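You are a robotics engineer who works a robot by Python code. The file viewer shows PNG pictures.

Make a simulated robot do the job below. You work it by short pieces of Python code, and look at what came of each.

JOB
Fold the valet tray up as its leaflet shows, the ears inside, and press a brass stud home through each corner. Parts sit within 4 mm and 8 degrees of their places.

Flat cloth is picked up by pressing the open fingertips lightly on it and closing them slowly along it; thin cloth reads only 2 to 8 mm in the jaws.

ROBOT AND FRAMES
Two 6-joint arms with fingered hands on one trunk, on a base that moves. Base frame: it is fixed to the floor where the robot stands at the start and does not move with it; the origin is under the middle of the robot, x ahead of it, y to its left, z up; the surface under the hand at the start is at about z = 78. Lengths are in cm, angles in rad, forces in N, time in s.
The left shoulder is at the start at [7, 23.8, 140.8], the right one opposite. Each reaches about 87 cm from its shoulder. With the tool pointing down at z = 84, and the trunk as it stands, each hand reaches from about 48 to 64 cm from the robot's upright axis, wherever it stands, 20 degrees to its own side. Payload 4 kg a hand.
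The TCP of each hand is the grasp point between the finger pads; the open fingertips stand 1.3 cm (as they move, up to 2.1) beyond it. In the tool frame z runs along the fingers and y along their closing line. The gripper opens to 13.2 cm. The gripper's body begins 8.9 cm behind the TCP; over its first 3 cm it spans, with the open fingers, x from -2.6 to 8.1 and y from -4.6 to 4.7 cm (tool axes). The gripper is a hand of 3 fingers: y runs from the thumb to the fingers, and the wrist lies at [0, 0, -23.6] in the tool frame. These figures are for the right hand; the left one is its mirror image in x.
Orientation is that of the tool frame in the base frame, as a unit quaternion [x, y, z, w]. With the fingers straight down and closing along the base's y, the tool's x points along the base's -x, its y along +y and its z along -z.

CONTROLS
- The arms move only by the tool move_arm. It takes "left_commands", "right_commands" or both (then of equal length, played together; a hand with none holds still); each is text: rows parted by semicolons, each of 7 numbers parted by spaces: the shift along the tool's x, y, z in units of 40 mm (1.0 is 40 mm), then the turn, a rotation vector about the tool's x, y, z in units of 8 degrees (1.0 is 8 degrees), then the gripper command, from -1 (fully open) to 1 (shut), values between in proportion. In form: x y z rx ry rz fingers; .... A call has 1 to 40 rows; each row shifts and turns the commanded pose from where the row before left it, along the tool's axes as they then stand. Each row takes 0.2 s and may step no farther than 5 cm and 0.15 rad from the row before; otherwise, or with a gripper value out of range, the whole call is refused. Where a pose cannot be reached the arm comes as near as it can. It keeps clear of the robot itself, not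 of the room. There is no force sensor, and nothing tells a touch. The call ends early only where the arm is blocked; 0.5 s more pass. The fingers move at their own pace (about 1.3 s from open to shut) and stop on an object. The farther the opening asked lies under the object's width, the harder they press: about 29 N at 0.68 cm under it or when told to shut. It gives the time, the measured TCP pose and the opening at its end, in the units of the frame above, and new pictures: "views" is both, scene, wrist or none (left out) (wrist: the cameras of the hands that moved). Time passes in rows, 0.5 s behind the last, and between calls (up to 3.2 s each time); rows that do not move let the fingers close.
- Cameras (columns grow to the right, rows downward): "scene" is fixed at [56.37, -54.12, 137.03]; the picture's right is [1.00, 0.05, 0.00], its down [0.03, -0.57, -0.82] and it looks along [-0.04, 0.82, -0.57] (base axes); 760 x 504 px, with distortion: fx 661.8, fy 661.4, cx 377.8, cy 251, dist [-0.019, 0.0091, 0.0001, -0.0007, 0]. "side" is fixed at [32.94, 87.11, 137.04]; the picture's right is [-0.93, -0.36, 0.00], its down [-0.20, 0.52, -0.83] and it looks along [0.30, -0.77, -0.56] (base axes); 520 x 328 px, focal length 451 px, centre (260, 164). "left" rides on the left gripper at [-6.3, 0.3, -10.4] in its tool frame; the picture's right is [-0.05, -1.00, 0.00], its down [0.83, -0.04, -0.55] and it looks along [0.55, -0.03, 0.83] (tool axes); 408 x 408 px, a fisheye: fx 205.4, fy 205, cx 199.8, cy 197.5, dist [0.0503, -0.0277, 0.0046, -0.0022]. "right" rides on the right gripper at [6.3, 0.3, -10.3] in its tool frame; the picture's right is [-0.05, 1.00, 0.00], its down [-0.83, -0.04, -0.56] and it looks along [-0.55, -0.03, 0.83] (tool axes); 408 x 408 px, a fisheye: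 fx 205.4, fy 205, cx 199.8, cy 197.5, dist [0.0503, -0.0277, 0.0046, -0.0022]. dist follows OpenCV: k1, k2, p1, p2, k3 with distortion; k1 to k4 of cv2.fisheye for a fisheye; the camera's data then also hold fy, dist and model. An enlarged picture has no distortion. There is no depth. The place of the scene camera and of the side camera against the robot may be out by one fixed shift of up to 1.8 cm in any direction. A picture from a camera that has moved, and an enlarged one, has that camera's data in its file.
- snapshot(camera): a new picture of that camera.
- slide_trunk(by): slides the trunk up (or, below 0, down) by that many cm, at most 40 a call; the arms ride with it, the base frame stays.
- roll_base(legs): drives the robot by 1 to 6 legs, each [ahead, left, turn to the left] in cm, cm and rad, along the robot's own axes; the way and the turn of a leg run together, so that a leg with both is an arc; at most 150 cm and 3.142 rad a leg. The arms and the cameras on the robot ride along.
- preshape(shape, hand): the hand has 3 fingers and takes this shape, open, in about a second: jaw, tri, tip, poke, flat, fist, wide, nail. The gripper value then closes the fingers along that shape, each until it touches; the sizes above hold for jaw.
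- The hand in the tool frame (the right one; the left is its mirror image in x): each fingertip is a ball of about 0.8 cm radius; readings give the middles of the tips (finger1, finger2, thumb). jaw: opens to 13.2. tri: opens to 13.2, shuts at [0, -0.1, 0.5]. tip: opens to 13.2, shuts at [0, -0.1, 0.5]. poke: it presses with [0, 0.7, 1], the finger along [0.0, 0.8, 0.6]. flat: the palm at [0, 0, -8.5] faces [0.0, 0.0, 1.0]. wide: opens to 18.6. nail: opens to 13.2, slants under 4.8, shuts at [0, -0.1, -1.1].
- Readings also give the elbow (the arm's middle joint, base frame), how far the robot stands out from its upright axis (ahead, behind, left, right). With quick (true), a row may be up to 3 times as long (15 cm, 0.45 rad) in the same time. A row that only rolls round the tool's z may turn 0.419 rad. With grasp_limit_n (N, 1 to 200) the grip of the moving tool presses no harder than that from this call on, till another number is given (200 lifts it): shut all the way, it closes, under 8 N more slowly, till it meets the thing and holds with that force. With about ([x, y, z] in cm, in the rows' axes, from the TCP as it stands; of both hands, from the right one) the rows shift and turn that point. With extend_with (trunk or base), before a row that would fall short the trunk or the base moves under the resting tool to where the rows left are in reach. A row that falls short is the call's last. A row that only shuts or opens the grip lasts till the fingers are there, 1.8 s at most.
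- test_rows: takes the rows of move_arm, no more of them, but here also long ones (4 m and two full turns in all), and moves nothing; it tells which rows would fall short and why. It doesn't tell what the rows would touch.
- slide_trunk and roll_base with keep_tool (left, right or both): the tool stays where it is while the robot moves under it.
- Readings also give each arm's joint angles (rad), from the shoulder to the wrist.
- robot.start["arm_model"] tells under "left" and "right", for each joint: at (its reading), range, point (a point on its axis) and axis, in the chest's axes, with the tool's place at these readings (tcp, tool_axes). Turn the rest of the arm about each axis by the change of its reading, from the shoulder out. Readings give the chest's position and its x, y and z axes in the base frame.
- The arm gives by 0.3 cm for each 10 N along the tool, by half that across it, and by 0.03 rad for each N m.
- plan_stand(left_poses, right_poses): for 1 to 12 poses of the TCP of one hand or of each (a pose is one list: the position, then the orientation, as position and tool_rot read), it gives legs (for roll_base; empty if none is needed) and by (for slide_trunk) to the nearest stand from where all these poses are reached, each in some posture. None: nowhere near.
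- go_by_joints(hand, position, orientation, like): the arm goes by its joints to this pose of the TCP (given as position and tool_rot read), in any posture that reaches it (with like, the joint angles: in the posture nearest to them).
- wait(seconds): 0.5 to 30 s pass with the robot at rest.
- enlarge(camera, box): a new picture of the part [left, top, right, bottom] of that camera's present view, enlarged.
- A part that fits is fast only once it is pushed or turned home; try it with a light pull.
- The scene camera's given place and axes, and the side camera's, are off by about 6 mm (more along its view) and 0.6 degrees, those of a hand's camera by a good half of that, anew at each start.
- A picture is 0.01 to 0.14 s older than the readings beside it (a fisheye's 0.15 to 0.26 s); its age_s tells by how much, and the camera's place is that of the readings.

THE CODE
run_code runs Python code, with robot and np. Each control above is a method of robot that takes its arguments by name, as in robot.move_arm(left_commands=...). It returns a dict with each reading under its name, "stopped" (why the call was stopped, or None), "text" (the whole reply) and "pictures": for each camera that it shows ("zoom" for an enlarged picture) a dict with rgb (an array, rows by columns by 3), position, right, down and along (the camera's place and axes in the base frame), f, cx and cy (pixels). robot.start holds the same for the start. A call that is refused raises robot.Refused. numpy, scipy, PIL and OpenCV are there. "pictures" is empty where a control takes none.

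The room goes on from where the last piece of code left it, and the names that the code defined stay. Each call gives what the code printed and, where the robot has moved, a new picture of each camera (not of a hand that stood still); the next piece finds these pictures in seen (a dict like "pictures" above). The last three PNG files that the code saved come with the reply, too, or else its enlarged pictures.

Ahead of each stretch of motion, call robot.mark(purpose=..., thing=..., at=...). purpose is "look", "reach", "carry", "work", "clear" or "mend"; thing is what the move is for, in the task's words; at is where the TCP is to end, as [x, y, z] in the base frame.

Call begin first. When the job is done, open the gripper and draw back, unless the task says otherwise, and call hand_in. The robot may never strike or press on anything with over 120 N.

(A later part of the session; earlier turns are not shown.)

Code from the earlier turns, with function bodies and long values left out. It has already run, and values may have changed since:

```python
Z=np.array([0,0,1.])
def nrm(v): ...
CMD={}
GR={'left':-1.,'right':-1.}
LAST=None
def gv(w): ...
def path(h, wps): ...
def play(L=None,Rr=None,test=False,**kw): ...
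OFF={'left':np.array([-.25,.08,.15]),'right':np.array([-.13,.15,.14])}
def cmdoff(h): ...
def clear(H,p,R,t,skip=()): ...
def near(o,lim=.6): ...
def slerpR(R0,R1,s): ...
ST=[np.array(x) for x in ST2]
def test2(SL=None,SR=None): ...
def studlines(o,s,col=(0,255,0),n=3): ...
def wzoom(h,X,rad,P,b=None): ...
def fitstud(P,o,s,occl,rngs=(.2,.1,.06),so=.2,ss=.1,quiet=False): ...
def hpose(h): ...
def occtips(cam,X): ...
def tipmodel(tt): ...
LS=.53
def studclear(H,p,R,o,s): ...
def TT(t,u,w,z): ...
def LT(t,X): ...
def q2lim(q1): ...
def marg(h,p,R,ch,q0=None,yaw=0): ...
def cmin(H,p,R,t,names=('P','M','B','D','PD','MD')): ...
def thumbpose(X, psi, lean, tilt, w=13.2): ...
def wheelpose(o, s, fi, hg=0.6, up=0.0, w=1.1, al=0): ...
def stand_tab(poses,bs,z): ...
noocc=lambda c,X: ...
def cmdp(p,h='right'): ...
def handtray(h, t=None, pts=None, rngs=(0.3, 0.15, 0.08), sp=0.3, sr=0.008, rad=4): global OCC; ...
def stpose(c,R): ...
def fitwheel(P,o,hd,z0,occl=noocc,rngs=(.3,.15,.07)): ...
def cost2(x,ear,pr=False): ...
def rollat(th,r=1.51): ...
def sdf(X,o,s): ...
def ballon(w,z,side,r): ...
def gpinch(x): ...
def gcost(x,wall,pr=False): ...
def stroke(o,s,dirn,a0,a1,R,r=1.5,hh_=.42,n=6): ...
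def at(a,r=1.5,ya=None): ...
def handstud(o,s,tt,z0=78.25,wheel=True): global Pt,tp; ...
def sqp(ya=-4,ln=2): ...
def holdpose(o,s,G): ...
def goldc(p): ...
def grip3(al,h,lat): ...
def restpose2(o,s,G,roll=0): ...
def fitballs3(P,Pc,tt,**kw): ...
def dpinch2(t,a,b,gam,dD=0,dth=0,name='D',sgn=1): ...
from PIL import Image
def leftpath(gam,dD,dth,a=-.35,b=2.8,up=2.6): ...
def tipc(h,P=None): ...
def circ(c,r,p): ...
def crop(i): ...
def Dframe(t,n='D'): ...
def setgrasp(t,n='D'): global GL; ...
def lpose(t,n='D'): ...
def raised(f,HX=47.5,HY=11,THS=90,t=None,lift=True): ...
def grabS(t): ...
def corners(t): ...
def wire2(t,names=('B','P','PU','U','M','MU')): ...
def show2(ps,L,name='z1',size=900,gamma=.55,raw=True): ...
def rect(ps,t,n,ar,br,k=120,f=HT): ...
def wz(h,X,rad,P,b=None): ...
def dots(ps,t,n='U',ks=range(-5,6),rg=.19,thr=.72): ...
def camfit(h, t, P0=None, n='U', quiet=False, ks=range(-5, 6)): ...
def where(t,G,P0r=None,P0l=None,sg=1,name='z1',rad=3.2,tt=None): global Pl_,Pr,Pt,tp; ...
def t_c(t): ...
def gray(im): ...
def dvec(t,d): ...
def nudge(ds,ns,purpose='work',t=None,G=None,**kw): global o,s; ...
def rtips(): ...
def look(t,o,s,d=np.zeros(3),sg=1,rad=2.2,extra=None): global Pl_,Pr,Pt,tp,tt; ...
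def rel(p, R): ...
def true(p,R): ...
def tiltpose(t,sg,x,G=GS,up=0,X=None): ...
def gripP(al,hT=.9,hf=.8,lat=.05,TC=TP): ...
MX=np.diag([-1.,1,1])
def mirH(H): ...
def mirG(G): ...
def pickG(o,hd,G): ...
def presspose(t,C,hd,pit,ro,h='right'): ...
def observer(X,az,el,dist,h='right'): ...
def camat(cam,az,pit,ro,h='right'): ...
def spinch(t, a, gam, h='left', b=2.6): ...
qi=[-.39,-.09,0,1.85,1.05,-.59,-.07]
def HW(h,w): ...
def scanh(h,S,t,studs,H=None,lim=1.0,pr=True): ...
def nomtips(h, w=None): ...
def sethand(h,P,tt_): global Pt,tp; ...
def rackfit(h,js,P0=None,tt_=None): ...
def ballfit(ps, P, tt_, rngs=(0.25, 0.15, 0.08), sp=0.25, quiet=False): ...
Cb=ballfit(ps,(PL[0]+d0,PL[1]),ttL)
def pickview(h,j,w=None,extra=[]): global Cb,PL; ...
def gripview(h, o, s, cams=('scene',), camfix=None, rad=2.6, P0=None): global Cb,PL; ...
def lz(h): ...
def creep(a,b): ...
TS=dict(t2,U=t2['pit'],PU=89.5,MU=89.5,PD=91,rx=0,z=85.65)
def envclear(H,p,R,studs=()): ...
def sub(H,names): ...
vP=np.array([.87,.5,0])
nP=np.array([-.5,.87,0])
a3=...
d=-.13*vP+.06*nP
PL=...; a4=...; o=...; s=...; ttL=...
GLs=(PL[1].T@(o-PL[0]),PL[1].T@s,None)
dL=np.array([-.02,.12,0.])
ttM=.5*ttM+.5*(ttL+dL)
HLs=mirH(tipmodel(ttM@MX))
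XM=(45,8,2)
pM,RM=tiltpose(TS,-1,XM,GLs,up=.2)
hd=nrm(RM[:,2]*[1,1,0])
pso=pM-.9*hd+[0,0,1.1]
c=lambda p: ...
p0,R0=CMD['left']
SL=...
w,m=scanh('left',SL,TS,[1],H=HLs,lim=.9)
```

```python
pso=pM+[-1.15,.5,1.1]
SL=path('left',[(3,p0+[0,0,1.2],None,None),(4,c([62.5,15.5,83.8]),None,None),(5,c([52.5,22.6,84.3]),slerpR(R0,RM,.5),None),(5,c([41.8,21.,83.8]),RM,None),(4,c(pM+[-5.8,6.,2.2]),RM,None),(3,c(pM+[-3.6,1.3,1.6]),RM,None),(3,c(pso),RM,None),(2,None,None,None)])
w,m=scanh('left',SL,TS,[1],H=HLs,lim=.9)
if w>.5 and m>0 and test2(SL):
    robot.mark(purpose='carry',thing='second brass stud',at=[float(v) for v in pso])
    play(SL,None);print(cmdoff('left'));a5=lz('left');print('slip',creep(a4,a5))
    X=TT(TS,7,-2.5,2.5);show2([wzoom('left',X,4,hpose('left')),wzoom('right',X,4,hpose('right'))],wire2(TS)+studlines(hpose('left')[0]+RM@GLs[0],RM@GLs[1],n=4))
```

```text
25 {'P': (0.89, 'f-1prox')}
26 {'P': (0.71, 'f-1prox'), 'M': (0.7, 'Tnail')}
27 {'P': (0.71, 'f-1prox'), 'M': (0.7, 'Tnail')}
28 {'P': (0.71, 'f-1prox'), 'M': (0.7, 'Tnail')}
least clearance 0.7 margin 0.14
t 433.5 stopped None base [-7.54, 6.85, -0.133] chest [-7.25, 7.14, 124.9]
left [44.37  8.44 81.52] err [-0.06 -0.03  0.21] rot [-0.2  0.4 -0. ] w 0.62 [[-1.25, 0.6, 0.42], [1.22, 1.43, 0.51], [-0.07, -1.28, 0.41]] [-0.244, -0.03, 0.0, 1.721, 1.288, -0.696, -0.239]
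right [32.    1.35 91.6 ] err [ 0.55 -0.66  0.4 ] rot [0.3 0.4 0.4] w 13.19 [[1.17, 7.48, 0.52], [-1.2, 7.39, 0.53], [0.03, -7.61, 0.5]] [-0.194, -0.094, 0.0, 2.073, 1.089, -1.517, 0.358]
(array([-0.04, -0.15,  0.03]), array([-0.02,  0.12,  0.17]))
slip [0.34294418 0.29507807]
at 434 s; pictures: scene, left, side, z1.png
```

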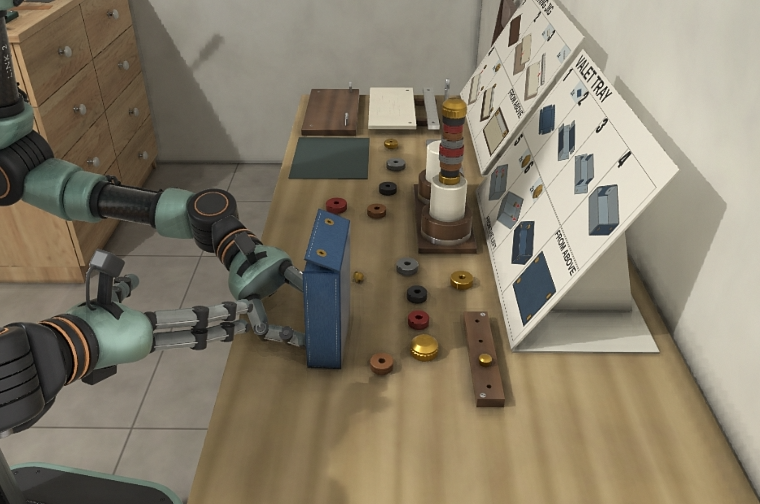

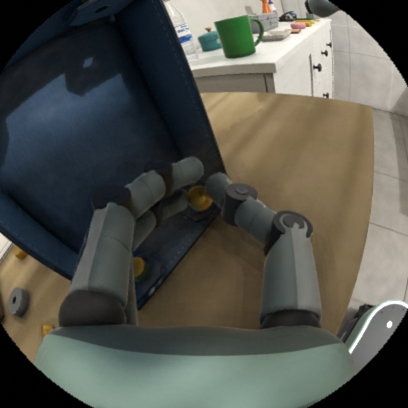

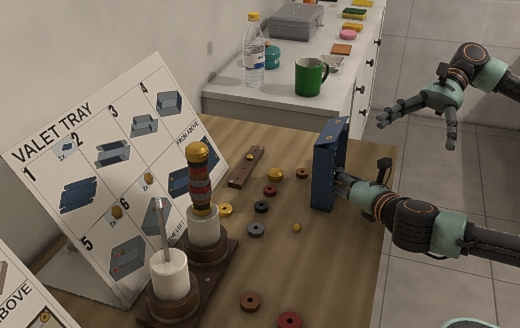

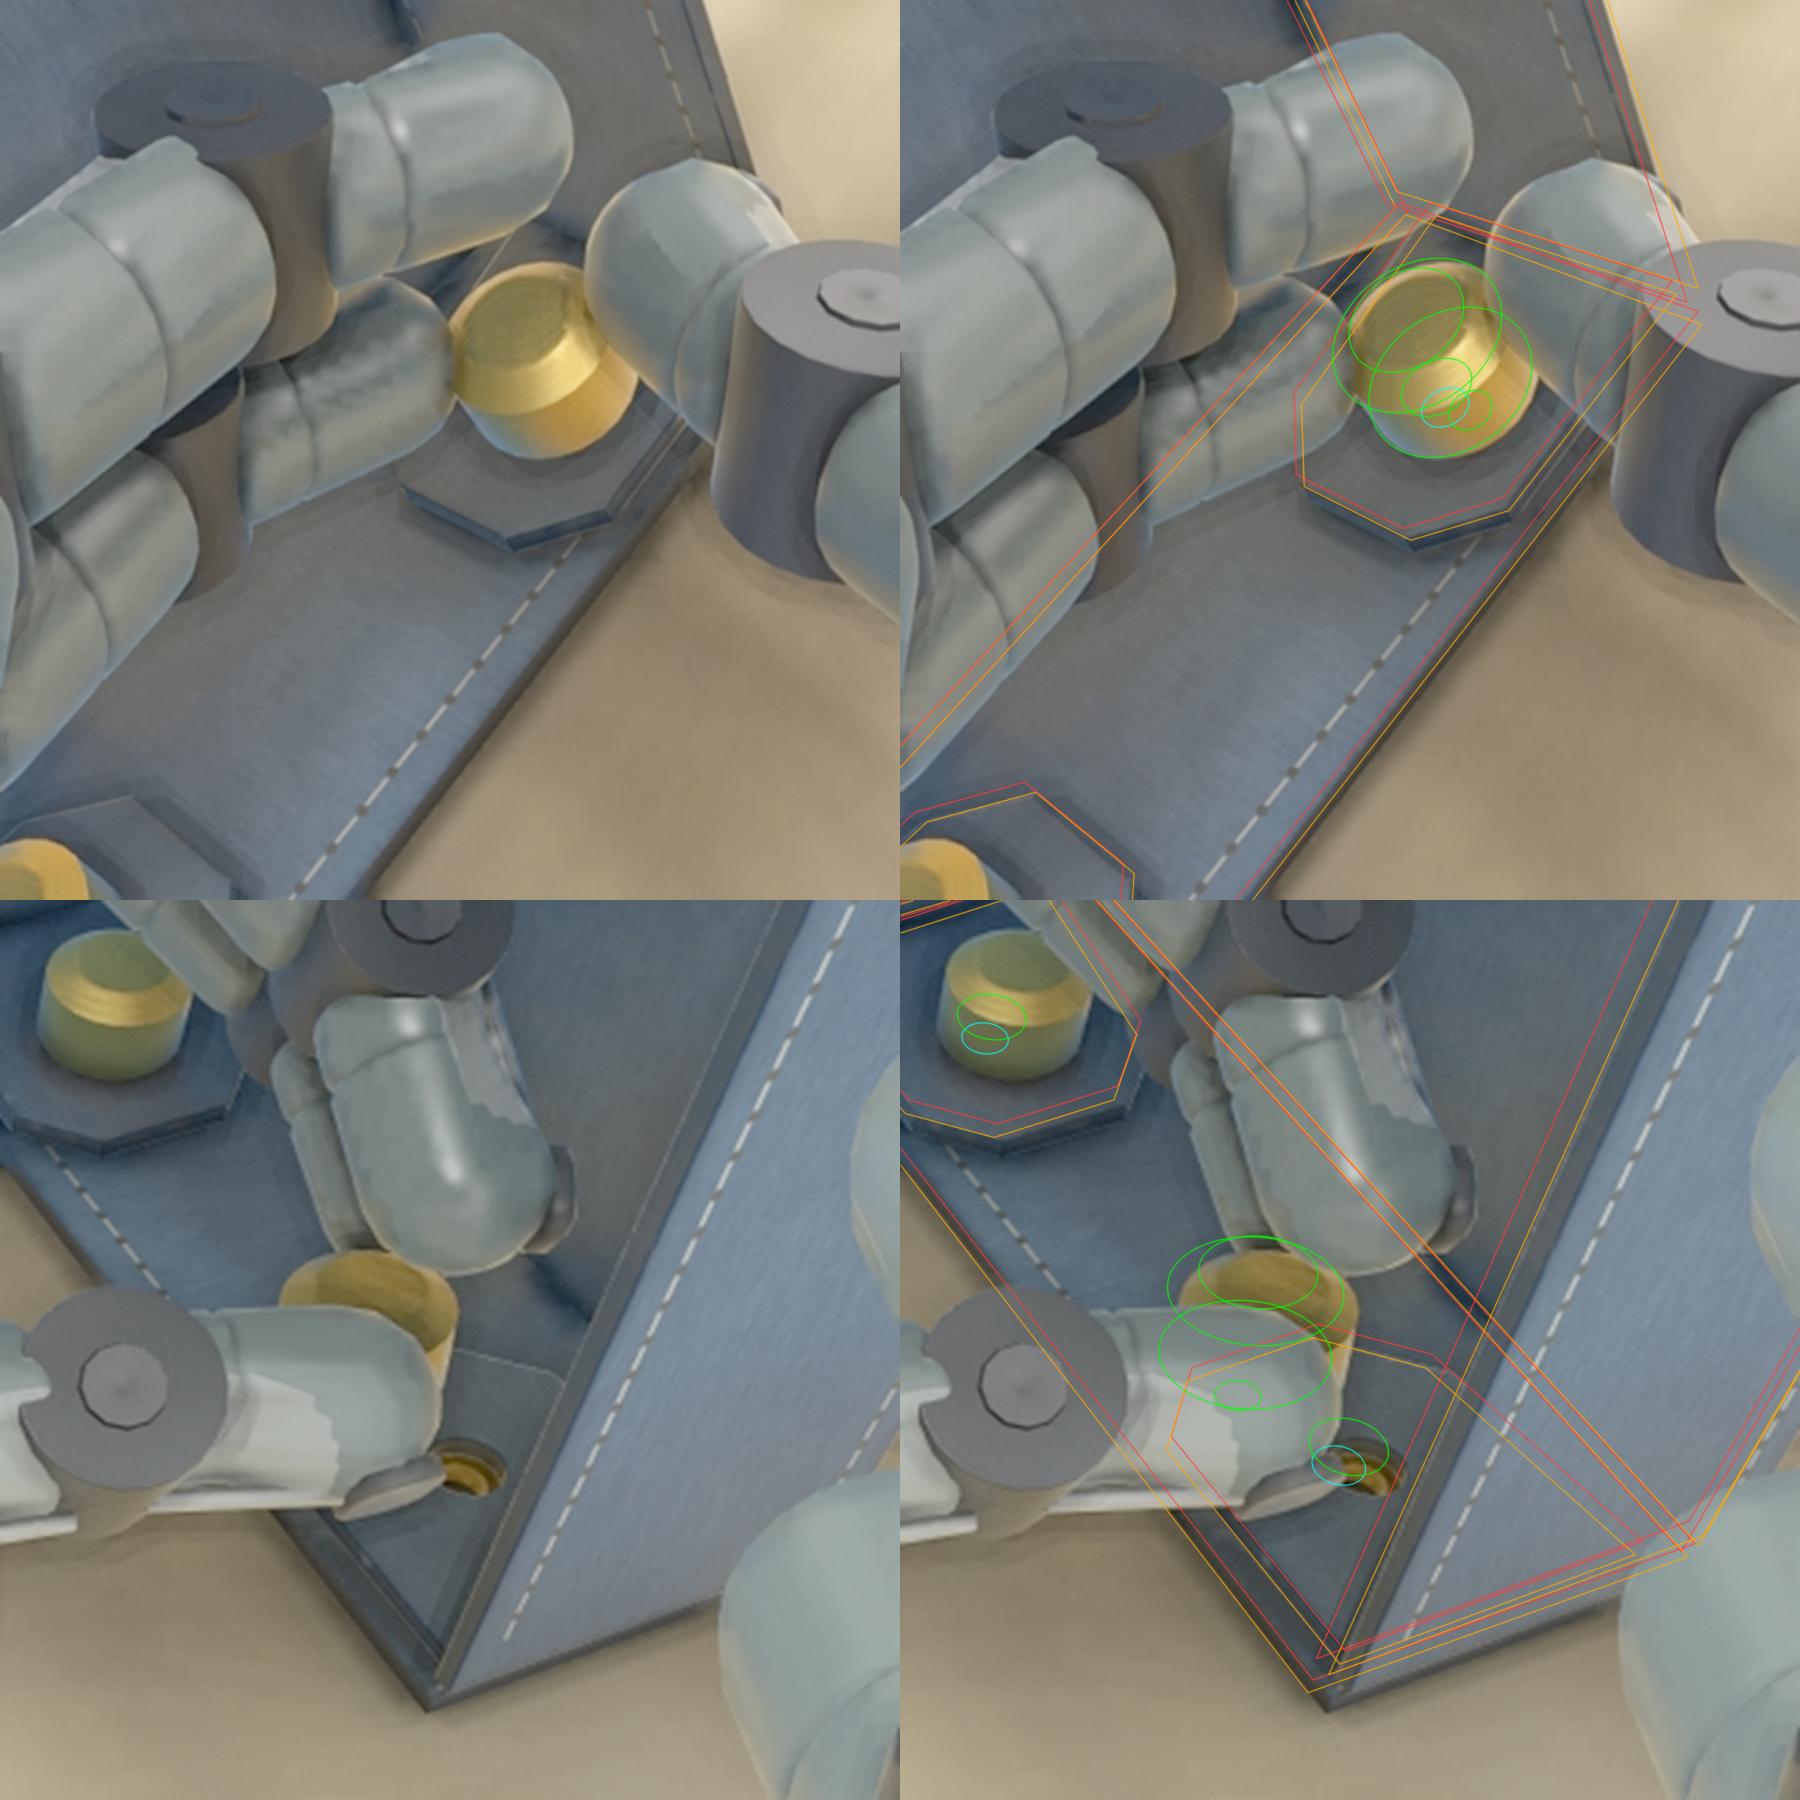

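```python
HPs={};WALL='U'
def other(h): return 'right' if h=='left' else 'left'
def where2(t,h,G,tt_,sg,d=None,rad=2.8,fit=True,o0=None,so=.15,ss=.05):
    if d is not None: HPs[h]=(HPs[h][0]+d,HPs[h][1])
    for k in(h,other(h)): HPs[k]=camfit(k,t,HPs[k])
    P_=HPs[h];sethand(h,P_,tt_)
    if o0 is None: o=P_[0]+P_[1]@G[0];s=P_[1]@G[1];print('by the grip: root',LT(t,o),'tip',LT(t,o+LS*s))
    else: o,s=o0
    ps=[wz(k,o-.5*s,2.2,HPs[k]) for k in(h,other(h))]
    if fit:
        o,s=fitstud(ps,o,s,occtips,rngs=(.15,.08,.05),so=so,ss=ss);print('by the pictures: root',LT(t,o),'tip',LT(t,o+LS*s),'s',(LT(t,t_c(t)+10*s)/10).round(3))
    X=TT(t,6.8,sg*3.5,2.6);show2([wz(k,X,rad,HPs[k]) for k in(h,other(h))],wire2(t)+studlines(o,s,n=4));return o,s
p=wzoom('right',TT(TS,7,-3.4,2.5),3,hpose('right'))
HPs={'left':hpose('left'),'right':(hpose('right')[0]-.14*p['right']-.19*p['down'],hpose('right')[1])}
ttM=.5*ttM+.5*(np.array(LAST['left_fingertips'])+dL)
o,s=where2(TS,'left',GLs,ttM,-1,rad=3.4)
```

```text
left dots [-4, -3, -2, -1, 0, 1, 2, 3, 4] res 0.002 vs nominal [-0.14  0.02  0.28] [ 0.05 -0.   -0.14]
right dots [1, 2, 3, 4] res 0.002 vs nominal [-0.14  0.15  0.18] [ 0.03 -0.    0.04]
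by the grip: root [ 5.56 -2.86  3.83] tip [ 6.09 -2.94  3.81]
stud fit: shift [-0.01 -0.07 -0.11] tilt deg [-0.8  2.1] res 0.004 [80, 42]
by the pictures: root [ 5.67 -2.91  3.82] tip [ 6.2  -2.96  3.78] s [ 0.991 -0.109 -0.077]
at 434 s; pictures: z1.png
```

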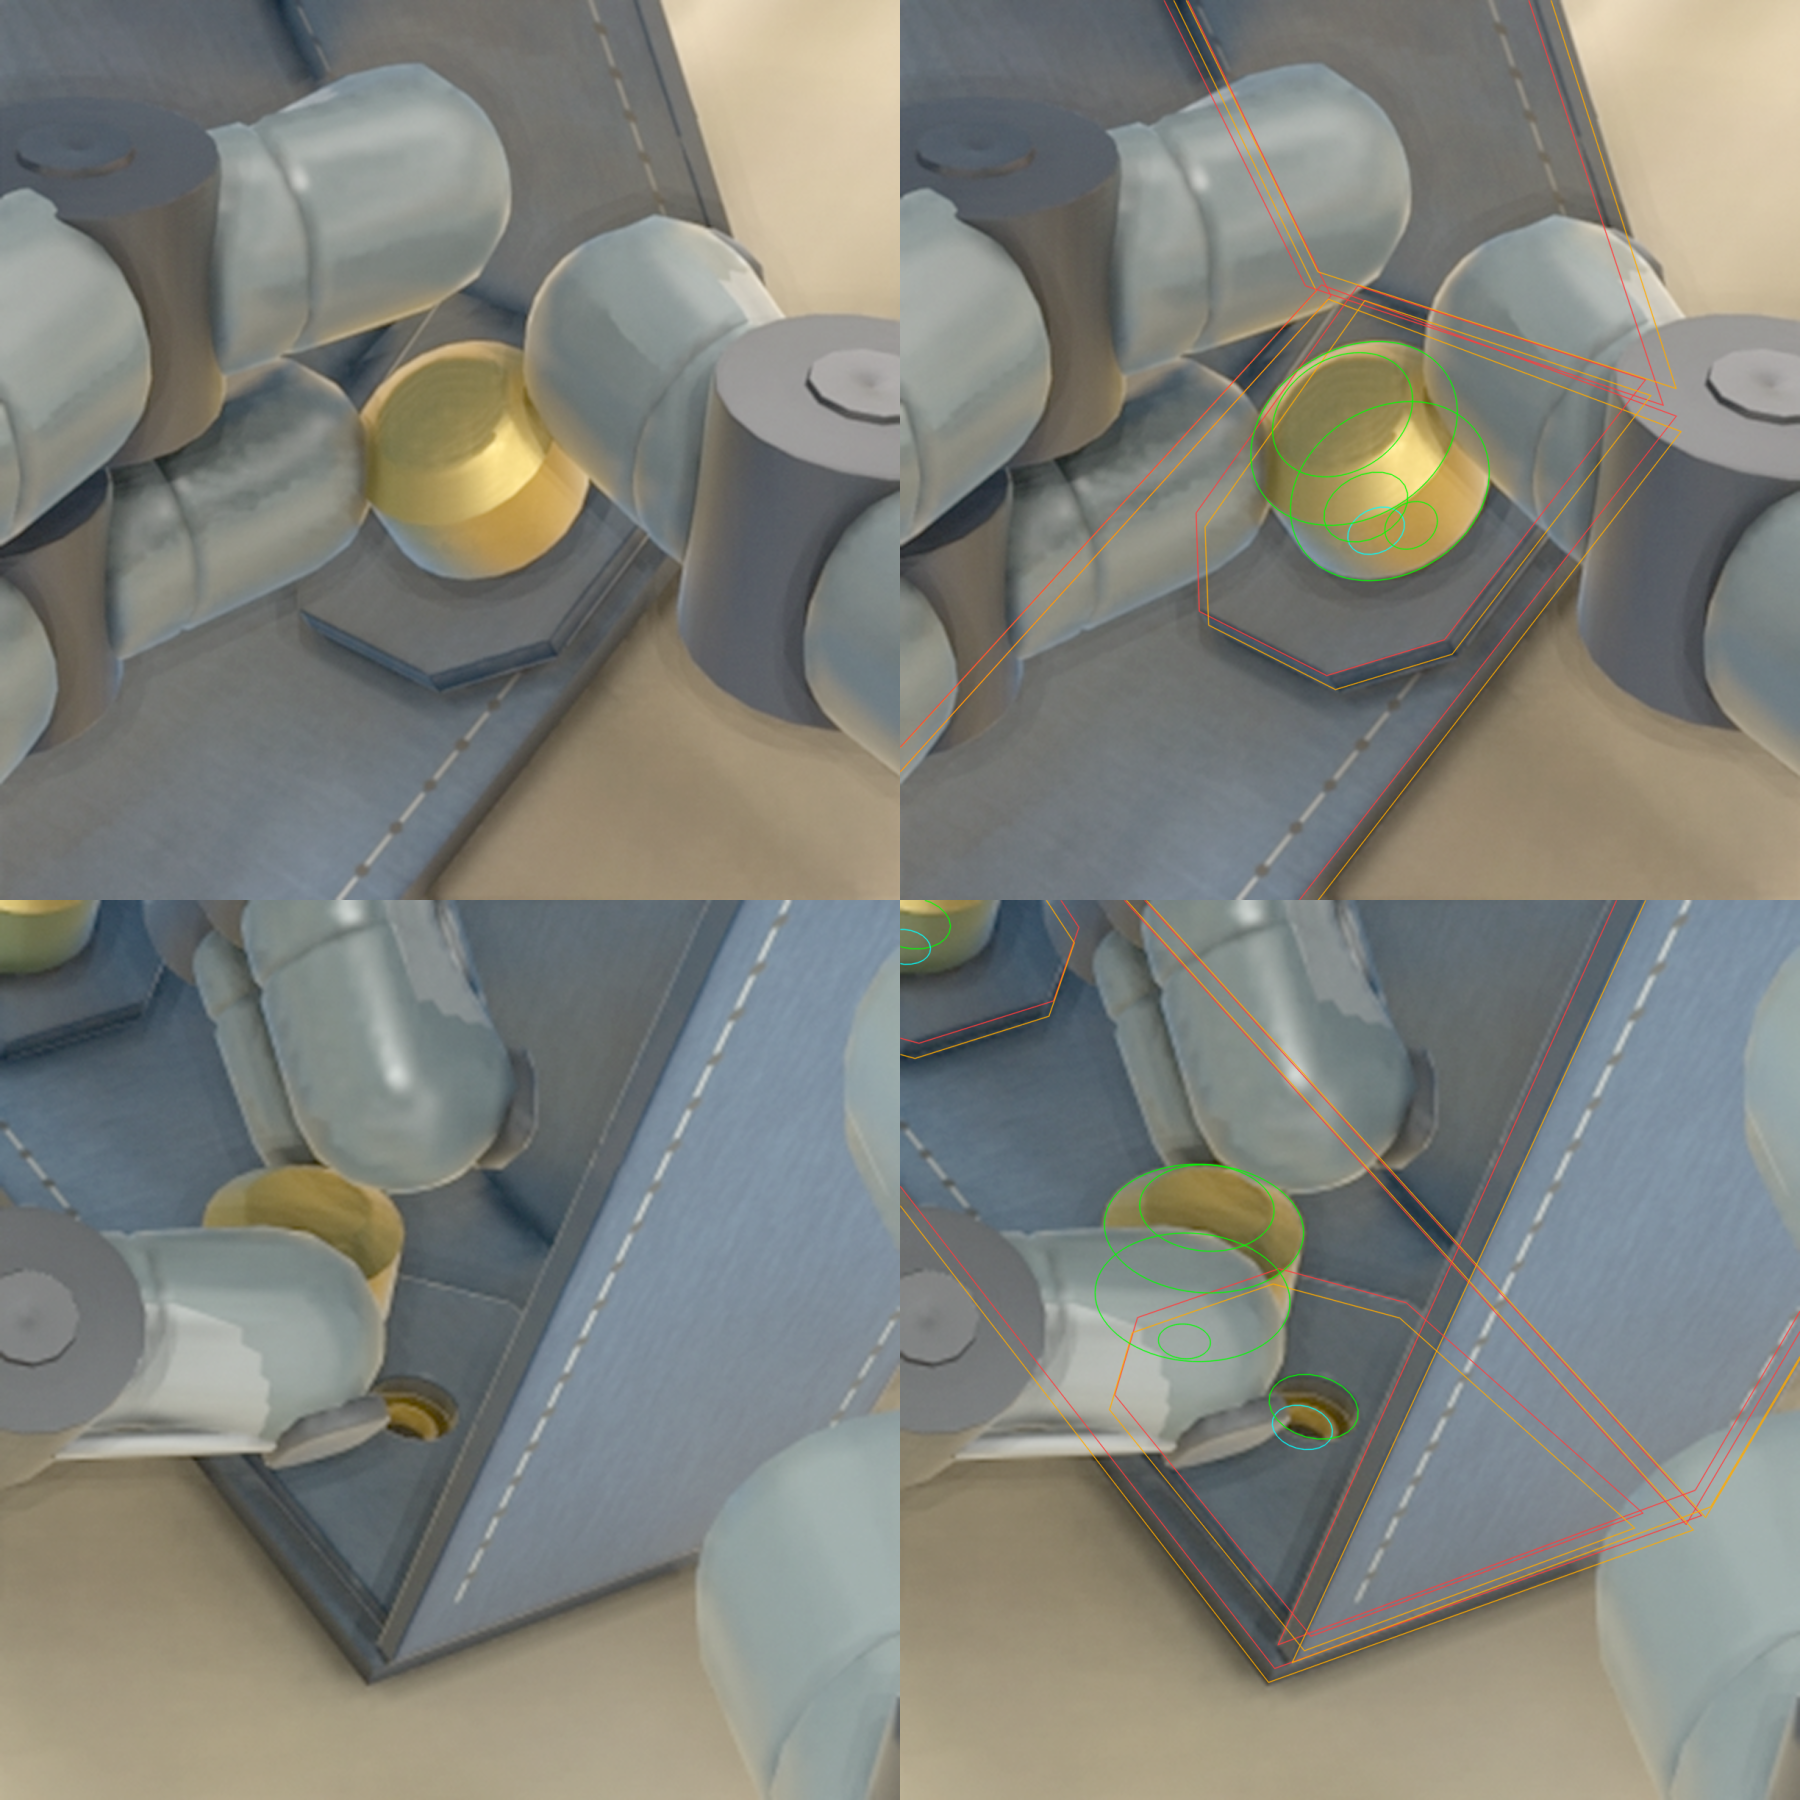

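```python
def regrip(h,o,s): P_=HPs[h];return (P_[1].T@(o-P_[0]),P_[1].T@s,None)
GLs=regrip('left',o,s)
def nudge2(h,ds,ns,sg,G,tt_,purpose='work',thing='second brass stud',H=None,lim=-.02,still=2,**kw):
    global o,s
    p0=CMD[h][0];dd=np.cumsum([dvec(TS,np.array(d,float)) for d in ds],0)
    if H is not None:
        c=clear(H,HPs[h][0]+dd[-1],HPs[h][1],TS);print(near(c,.6))
        if min(v[0] for v in c.values())<lim: print('too tight');return
    S=path(h,[(n,p0+d,None,None) for n,d in zip(ns,dd)]+[(still,None,None,None)]);a=(S,None) if h=='left' else (None,S)
    if not test2(*a): return
    robot.mark(purpose=purpose,thing=thing,at=[float(v) for v in p0+dd[-1]+OFF[h]])
    play(*a,**kw);o,s=where2(TS,h,G,tt_,sg,dd[-1])
HLs=mirH(tipmodel(ttM@MX))
d=np.array([6.92,-3.32,2.56])-LT(TS,o+LS*s);print(d)
nudge2('left',[d*[.4,.75,.8],d*[.6,.25,.2]],[3,2],-1,GLs,ttM,purpose='carry',H=HLs,lim=.05)
```

```text
[ 0.72 -0.36 -1.22]
{'B': (0.32, 'f-1mid'), 'P': (0.52, 'f-1prox'), 'M': (0.16, 'Tnail')}
t 435.0 stopped None base [-7.54, 6.85, -0.133] chest [-7.24, 7.14, 124.9]
left [45.6   8.11 80.8 ] err [-0.03  0.02  0.23] rot [-0.2  0.4 -0. ] w 0.7 [[-1.25, 0.6, 0.42], [1.14, 1.52, 0.48], [-0.02, -1.18, 0.37]] [-0.202, -0.033, 0.0, 1.66, 1.307, -0.691, -0.267]
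right [32.01  1.35 91.59] err [ 0.56 -0.66  0.39] rot [0.3 0.4 0.2] w 13.19 [[1.17, 7.48, 0.52], [-1.2, 7.39, 0.53], [0.03, -7.61, 0.5]] [-0.194, -0.094, 0.0, 2.075, 1.089, -1.517, 0.358]
left dots [-4, -3, -2, -1, 0, 1, 2, 3, 4] res 0.002 vs nominal [-0.13  0.19  0.27] [ 0.02 -0.   -0.1 ]
right dots [0, 1, 2, 3, 4] res 0.001 vs nominal [-0.19  0.07  0.24] [ 0.07 -0.    0.09]
by the grip: root [ 6.41 -3.1   2.59] tip [ 6.93 -3.15  2.55]
stud fit: shift [0.06 0.07 0.01] tilt deg [ 0.3 -1.8] res 0.005 [81, 39]
by the pictures: root [ 6.39 -3.05  2.54] tip [ 6.92 -3.12  2.51] s [ 0.989 -0.137 -0.06 ]
at 435 s; pictures: scene, left, side, z1.png
```

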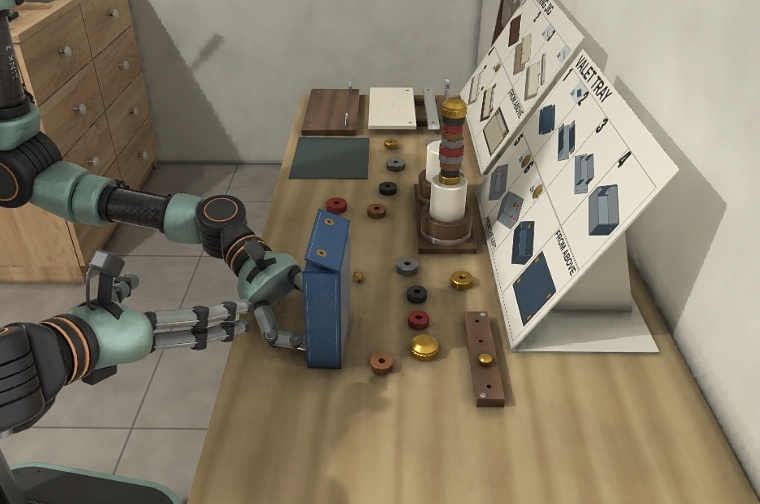

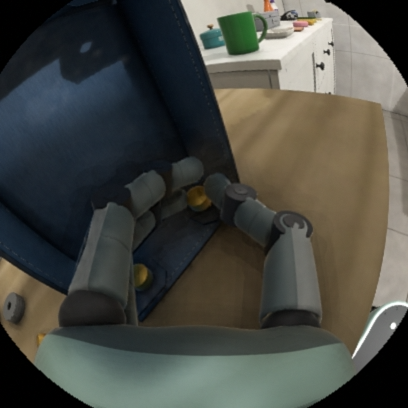

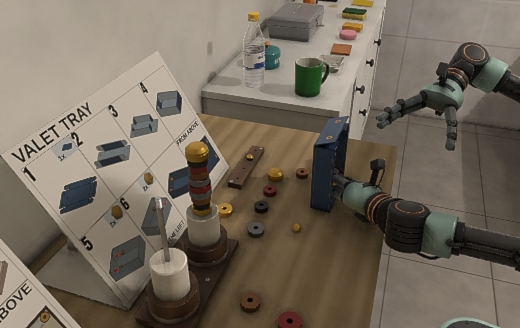

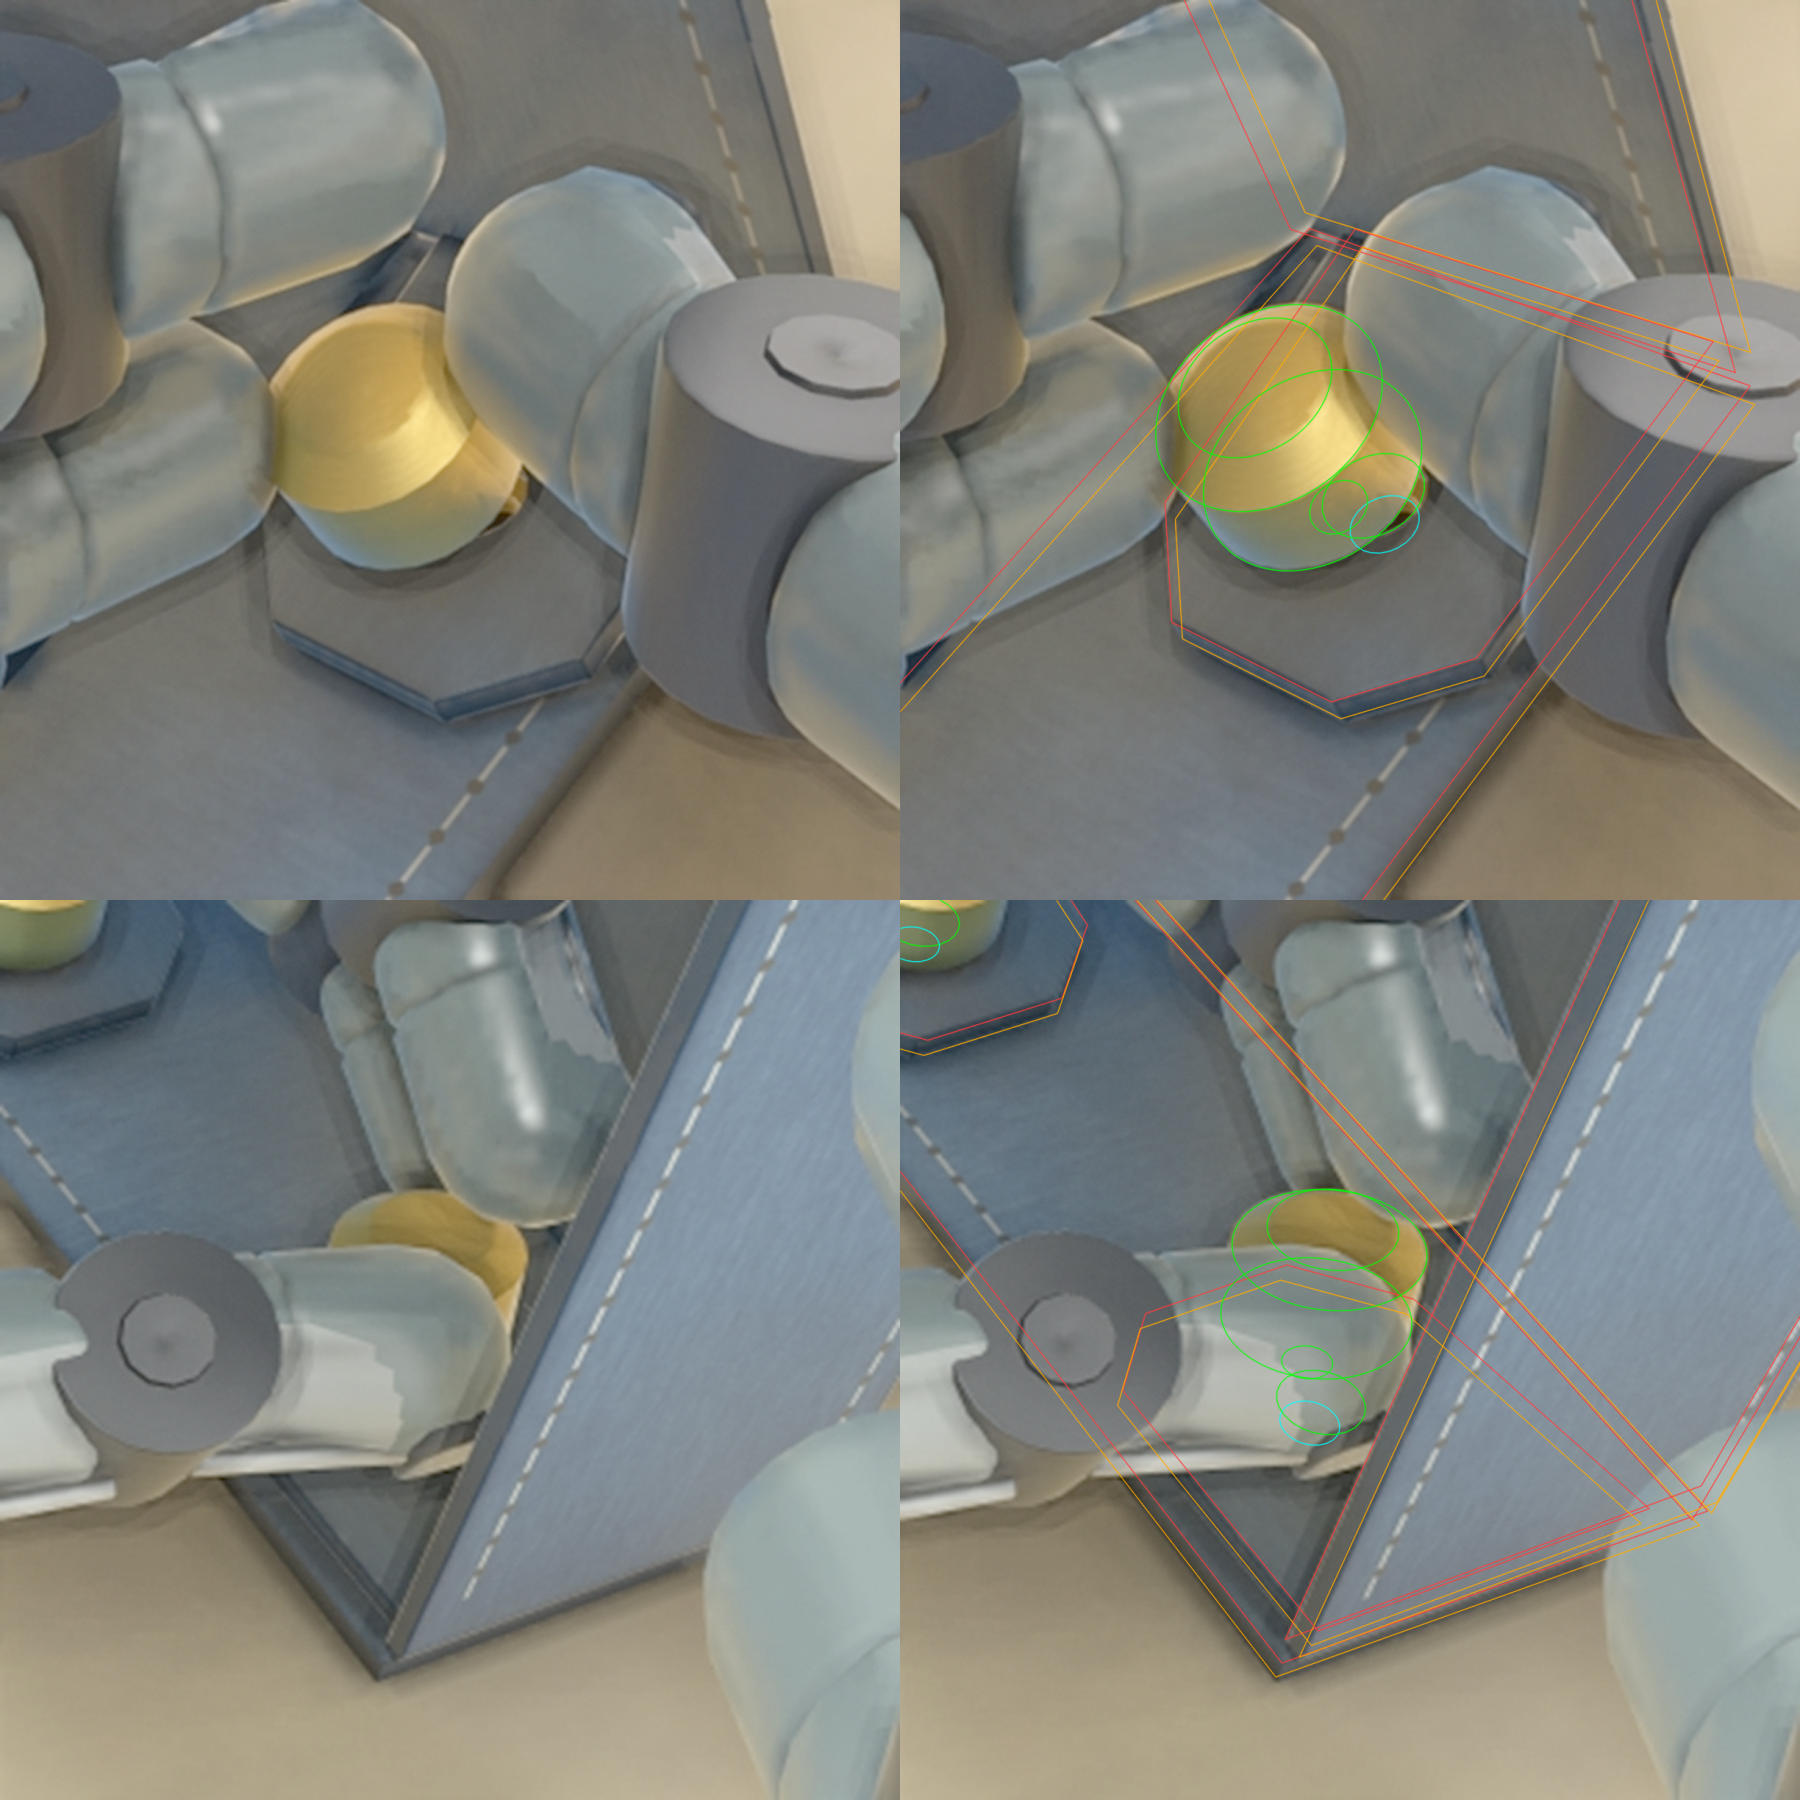

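```python
GLs=regrip('left',o,s)
nudge2('left',[(.03,-.28,0),(.30,0,0)],[2,2],-1,GLs,ttM,H=HLs)
```

```text
{'B': (0.32, 'f-1mid'), 'M': (0.06, 'Tnail'), 'MU': (0.54, 'f-1ball')}
t 436.3 stopped None base [-7.54, 6.85, -0.133] chest [-7.24, 7.15, 124.9]
left [45.65  7.52 80.51] err [ 0.03 -0.29  0.27] rot [-0.2  0.4 -0. ] w 0.77 [[-1.25, 0.6, 0.42], [1.14, 1.52, 0.48], [-0.02, -1.18, 0.37]] [-0.201, -0.047, 0.0, 1.648, 1.306, -0.689, -0.284]
right [32.01  1.35 91.6 ] err [ 0.56 -0.66  0.4 ] rot [0.3 0.4 0.2] w 13.19 [[1.17, 7.48, 0.52], [-1.2, 7.39, 0.53], [0.03, -7.61, 0.5]] [-0.194, -0.094, 0.0, 2.073, 1.089, -1.517, 0.358]
left dots [] res None vs nominal [-0.13  0.19  0.27] [ 0.02 -0.   -0.1 ]
right dots [-2, -1, 0, 1, 2, 3, 4] res 0.001 vs nominal [-0.2   0.05  0.27] [ 0.09 -0.    0.1 ]
by the grip: root [ 6.72 -3.33  2.54] tip [ 7.25 -3.4   2.51]
stud fit: shift [ 0.11 -0.03 -0.1 ] tilt deg [-0.9 -1.9] res 0.011 [83, 38]
by the pictures: root [ 6.82 -3.38  2.43] tip [ 7.34 -3.48  2.4 ] s [ 0.983 -0.174 -0.061]
at 436 s; pictures: scene, left, side, z1.png
```

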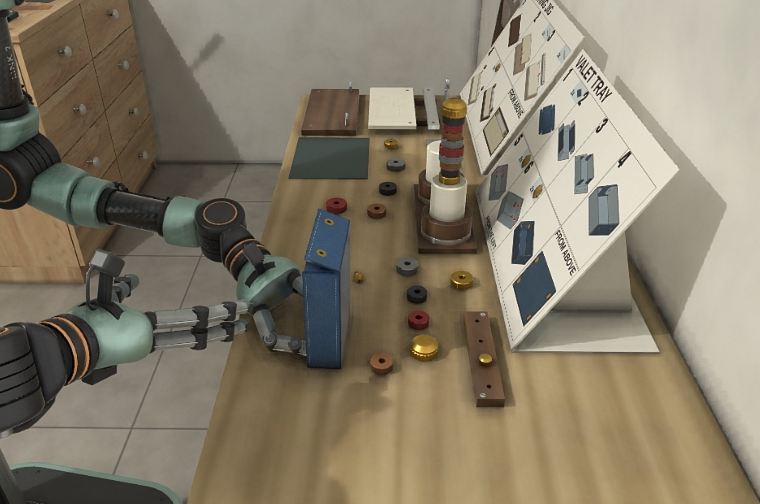

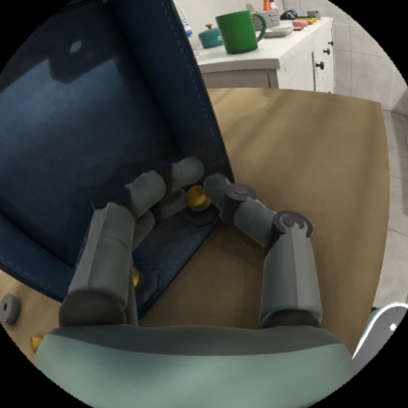

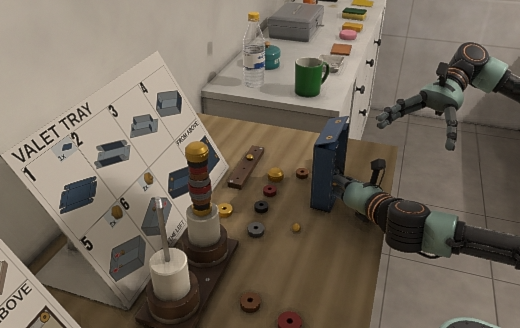

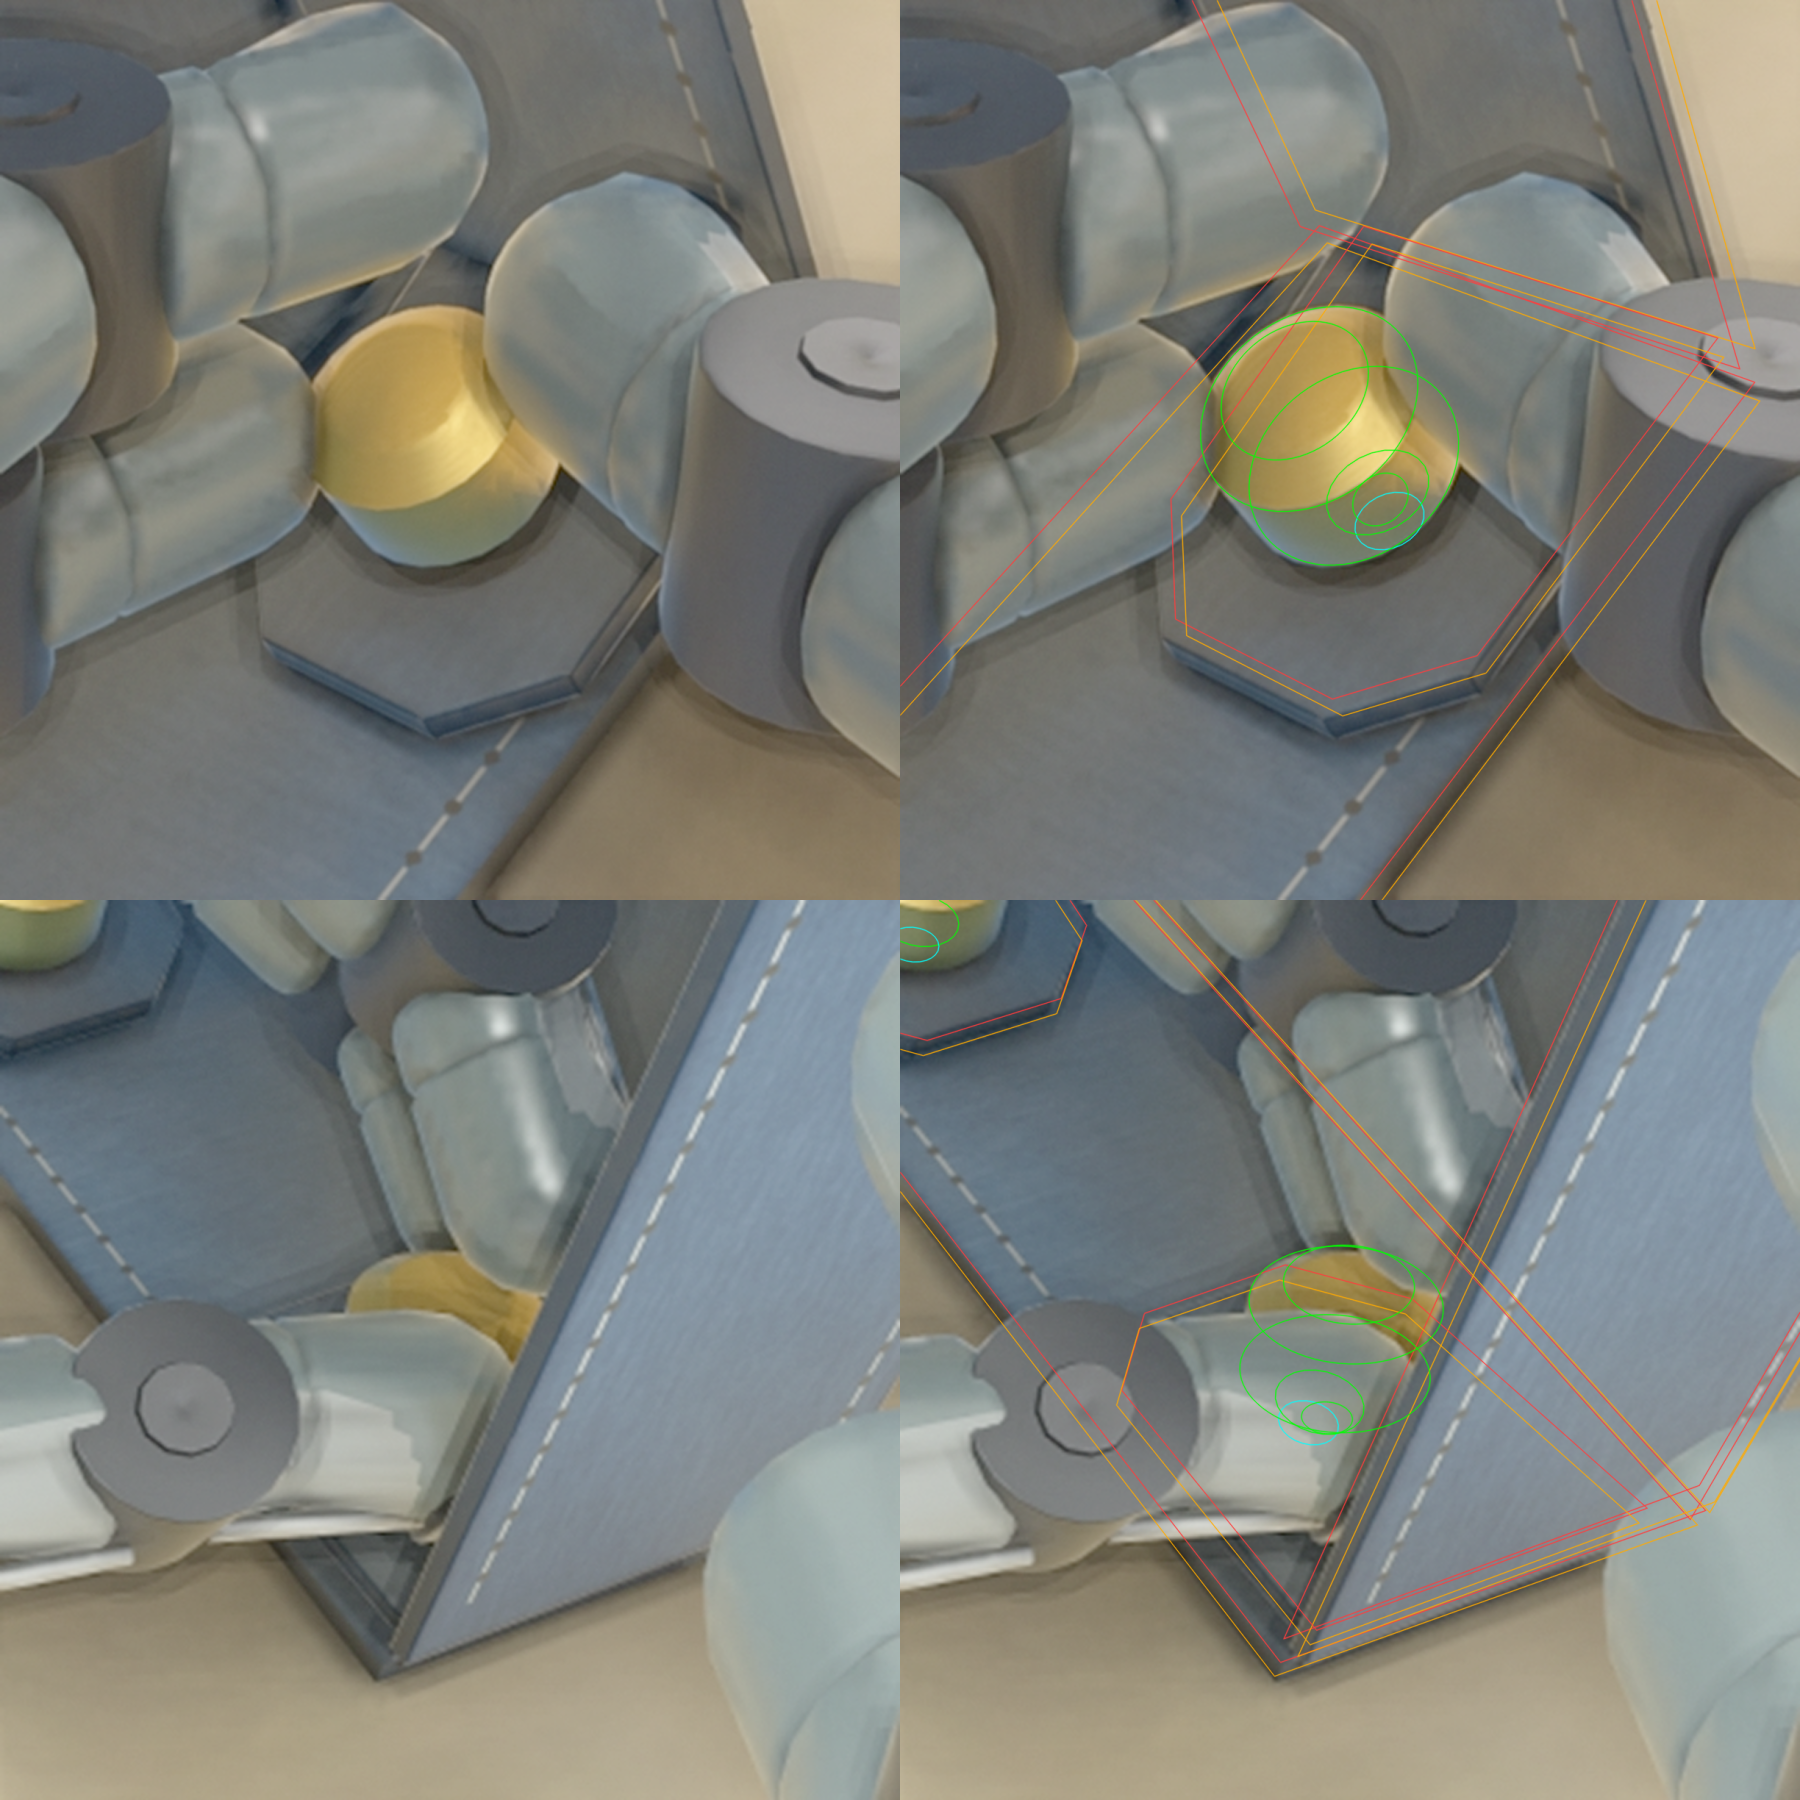

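```python
o,s=where2(TS,'left',GLs,ttM,-1,np.array([0,-.19,0]))
```

```text
left dots [-5, -4, -3, -2, -1, 0, 1, 2, 3, 4] res 0.002 vs nominal [-0.19 -0.01  0.31] [-0.05  0.   -0.14]
right dots [-2, -1, 0, 1, 2, 3, 4] res 0.001 vs nominal [-0.2   0.05  0.27] [ 0.08 -0.    0.1 ]
by the grip: root [ 6.68 -3.53  2.6 ] tip [ 7.21 -3.6   2.57]
stud fit: shift [0.01 0.03 0.02] tilt deg [-0.4 -1.3] res 0.007 [81, 37]
by the pictures: root [ 6.66 -3.51  2.6 ] tip [ 7.19 -3.6   2.57] s [ 0.985 -0.161 -0.057]
at 436 s; pictures: z1.png
```

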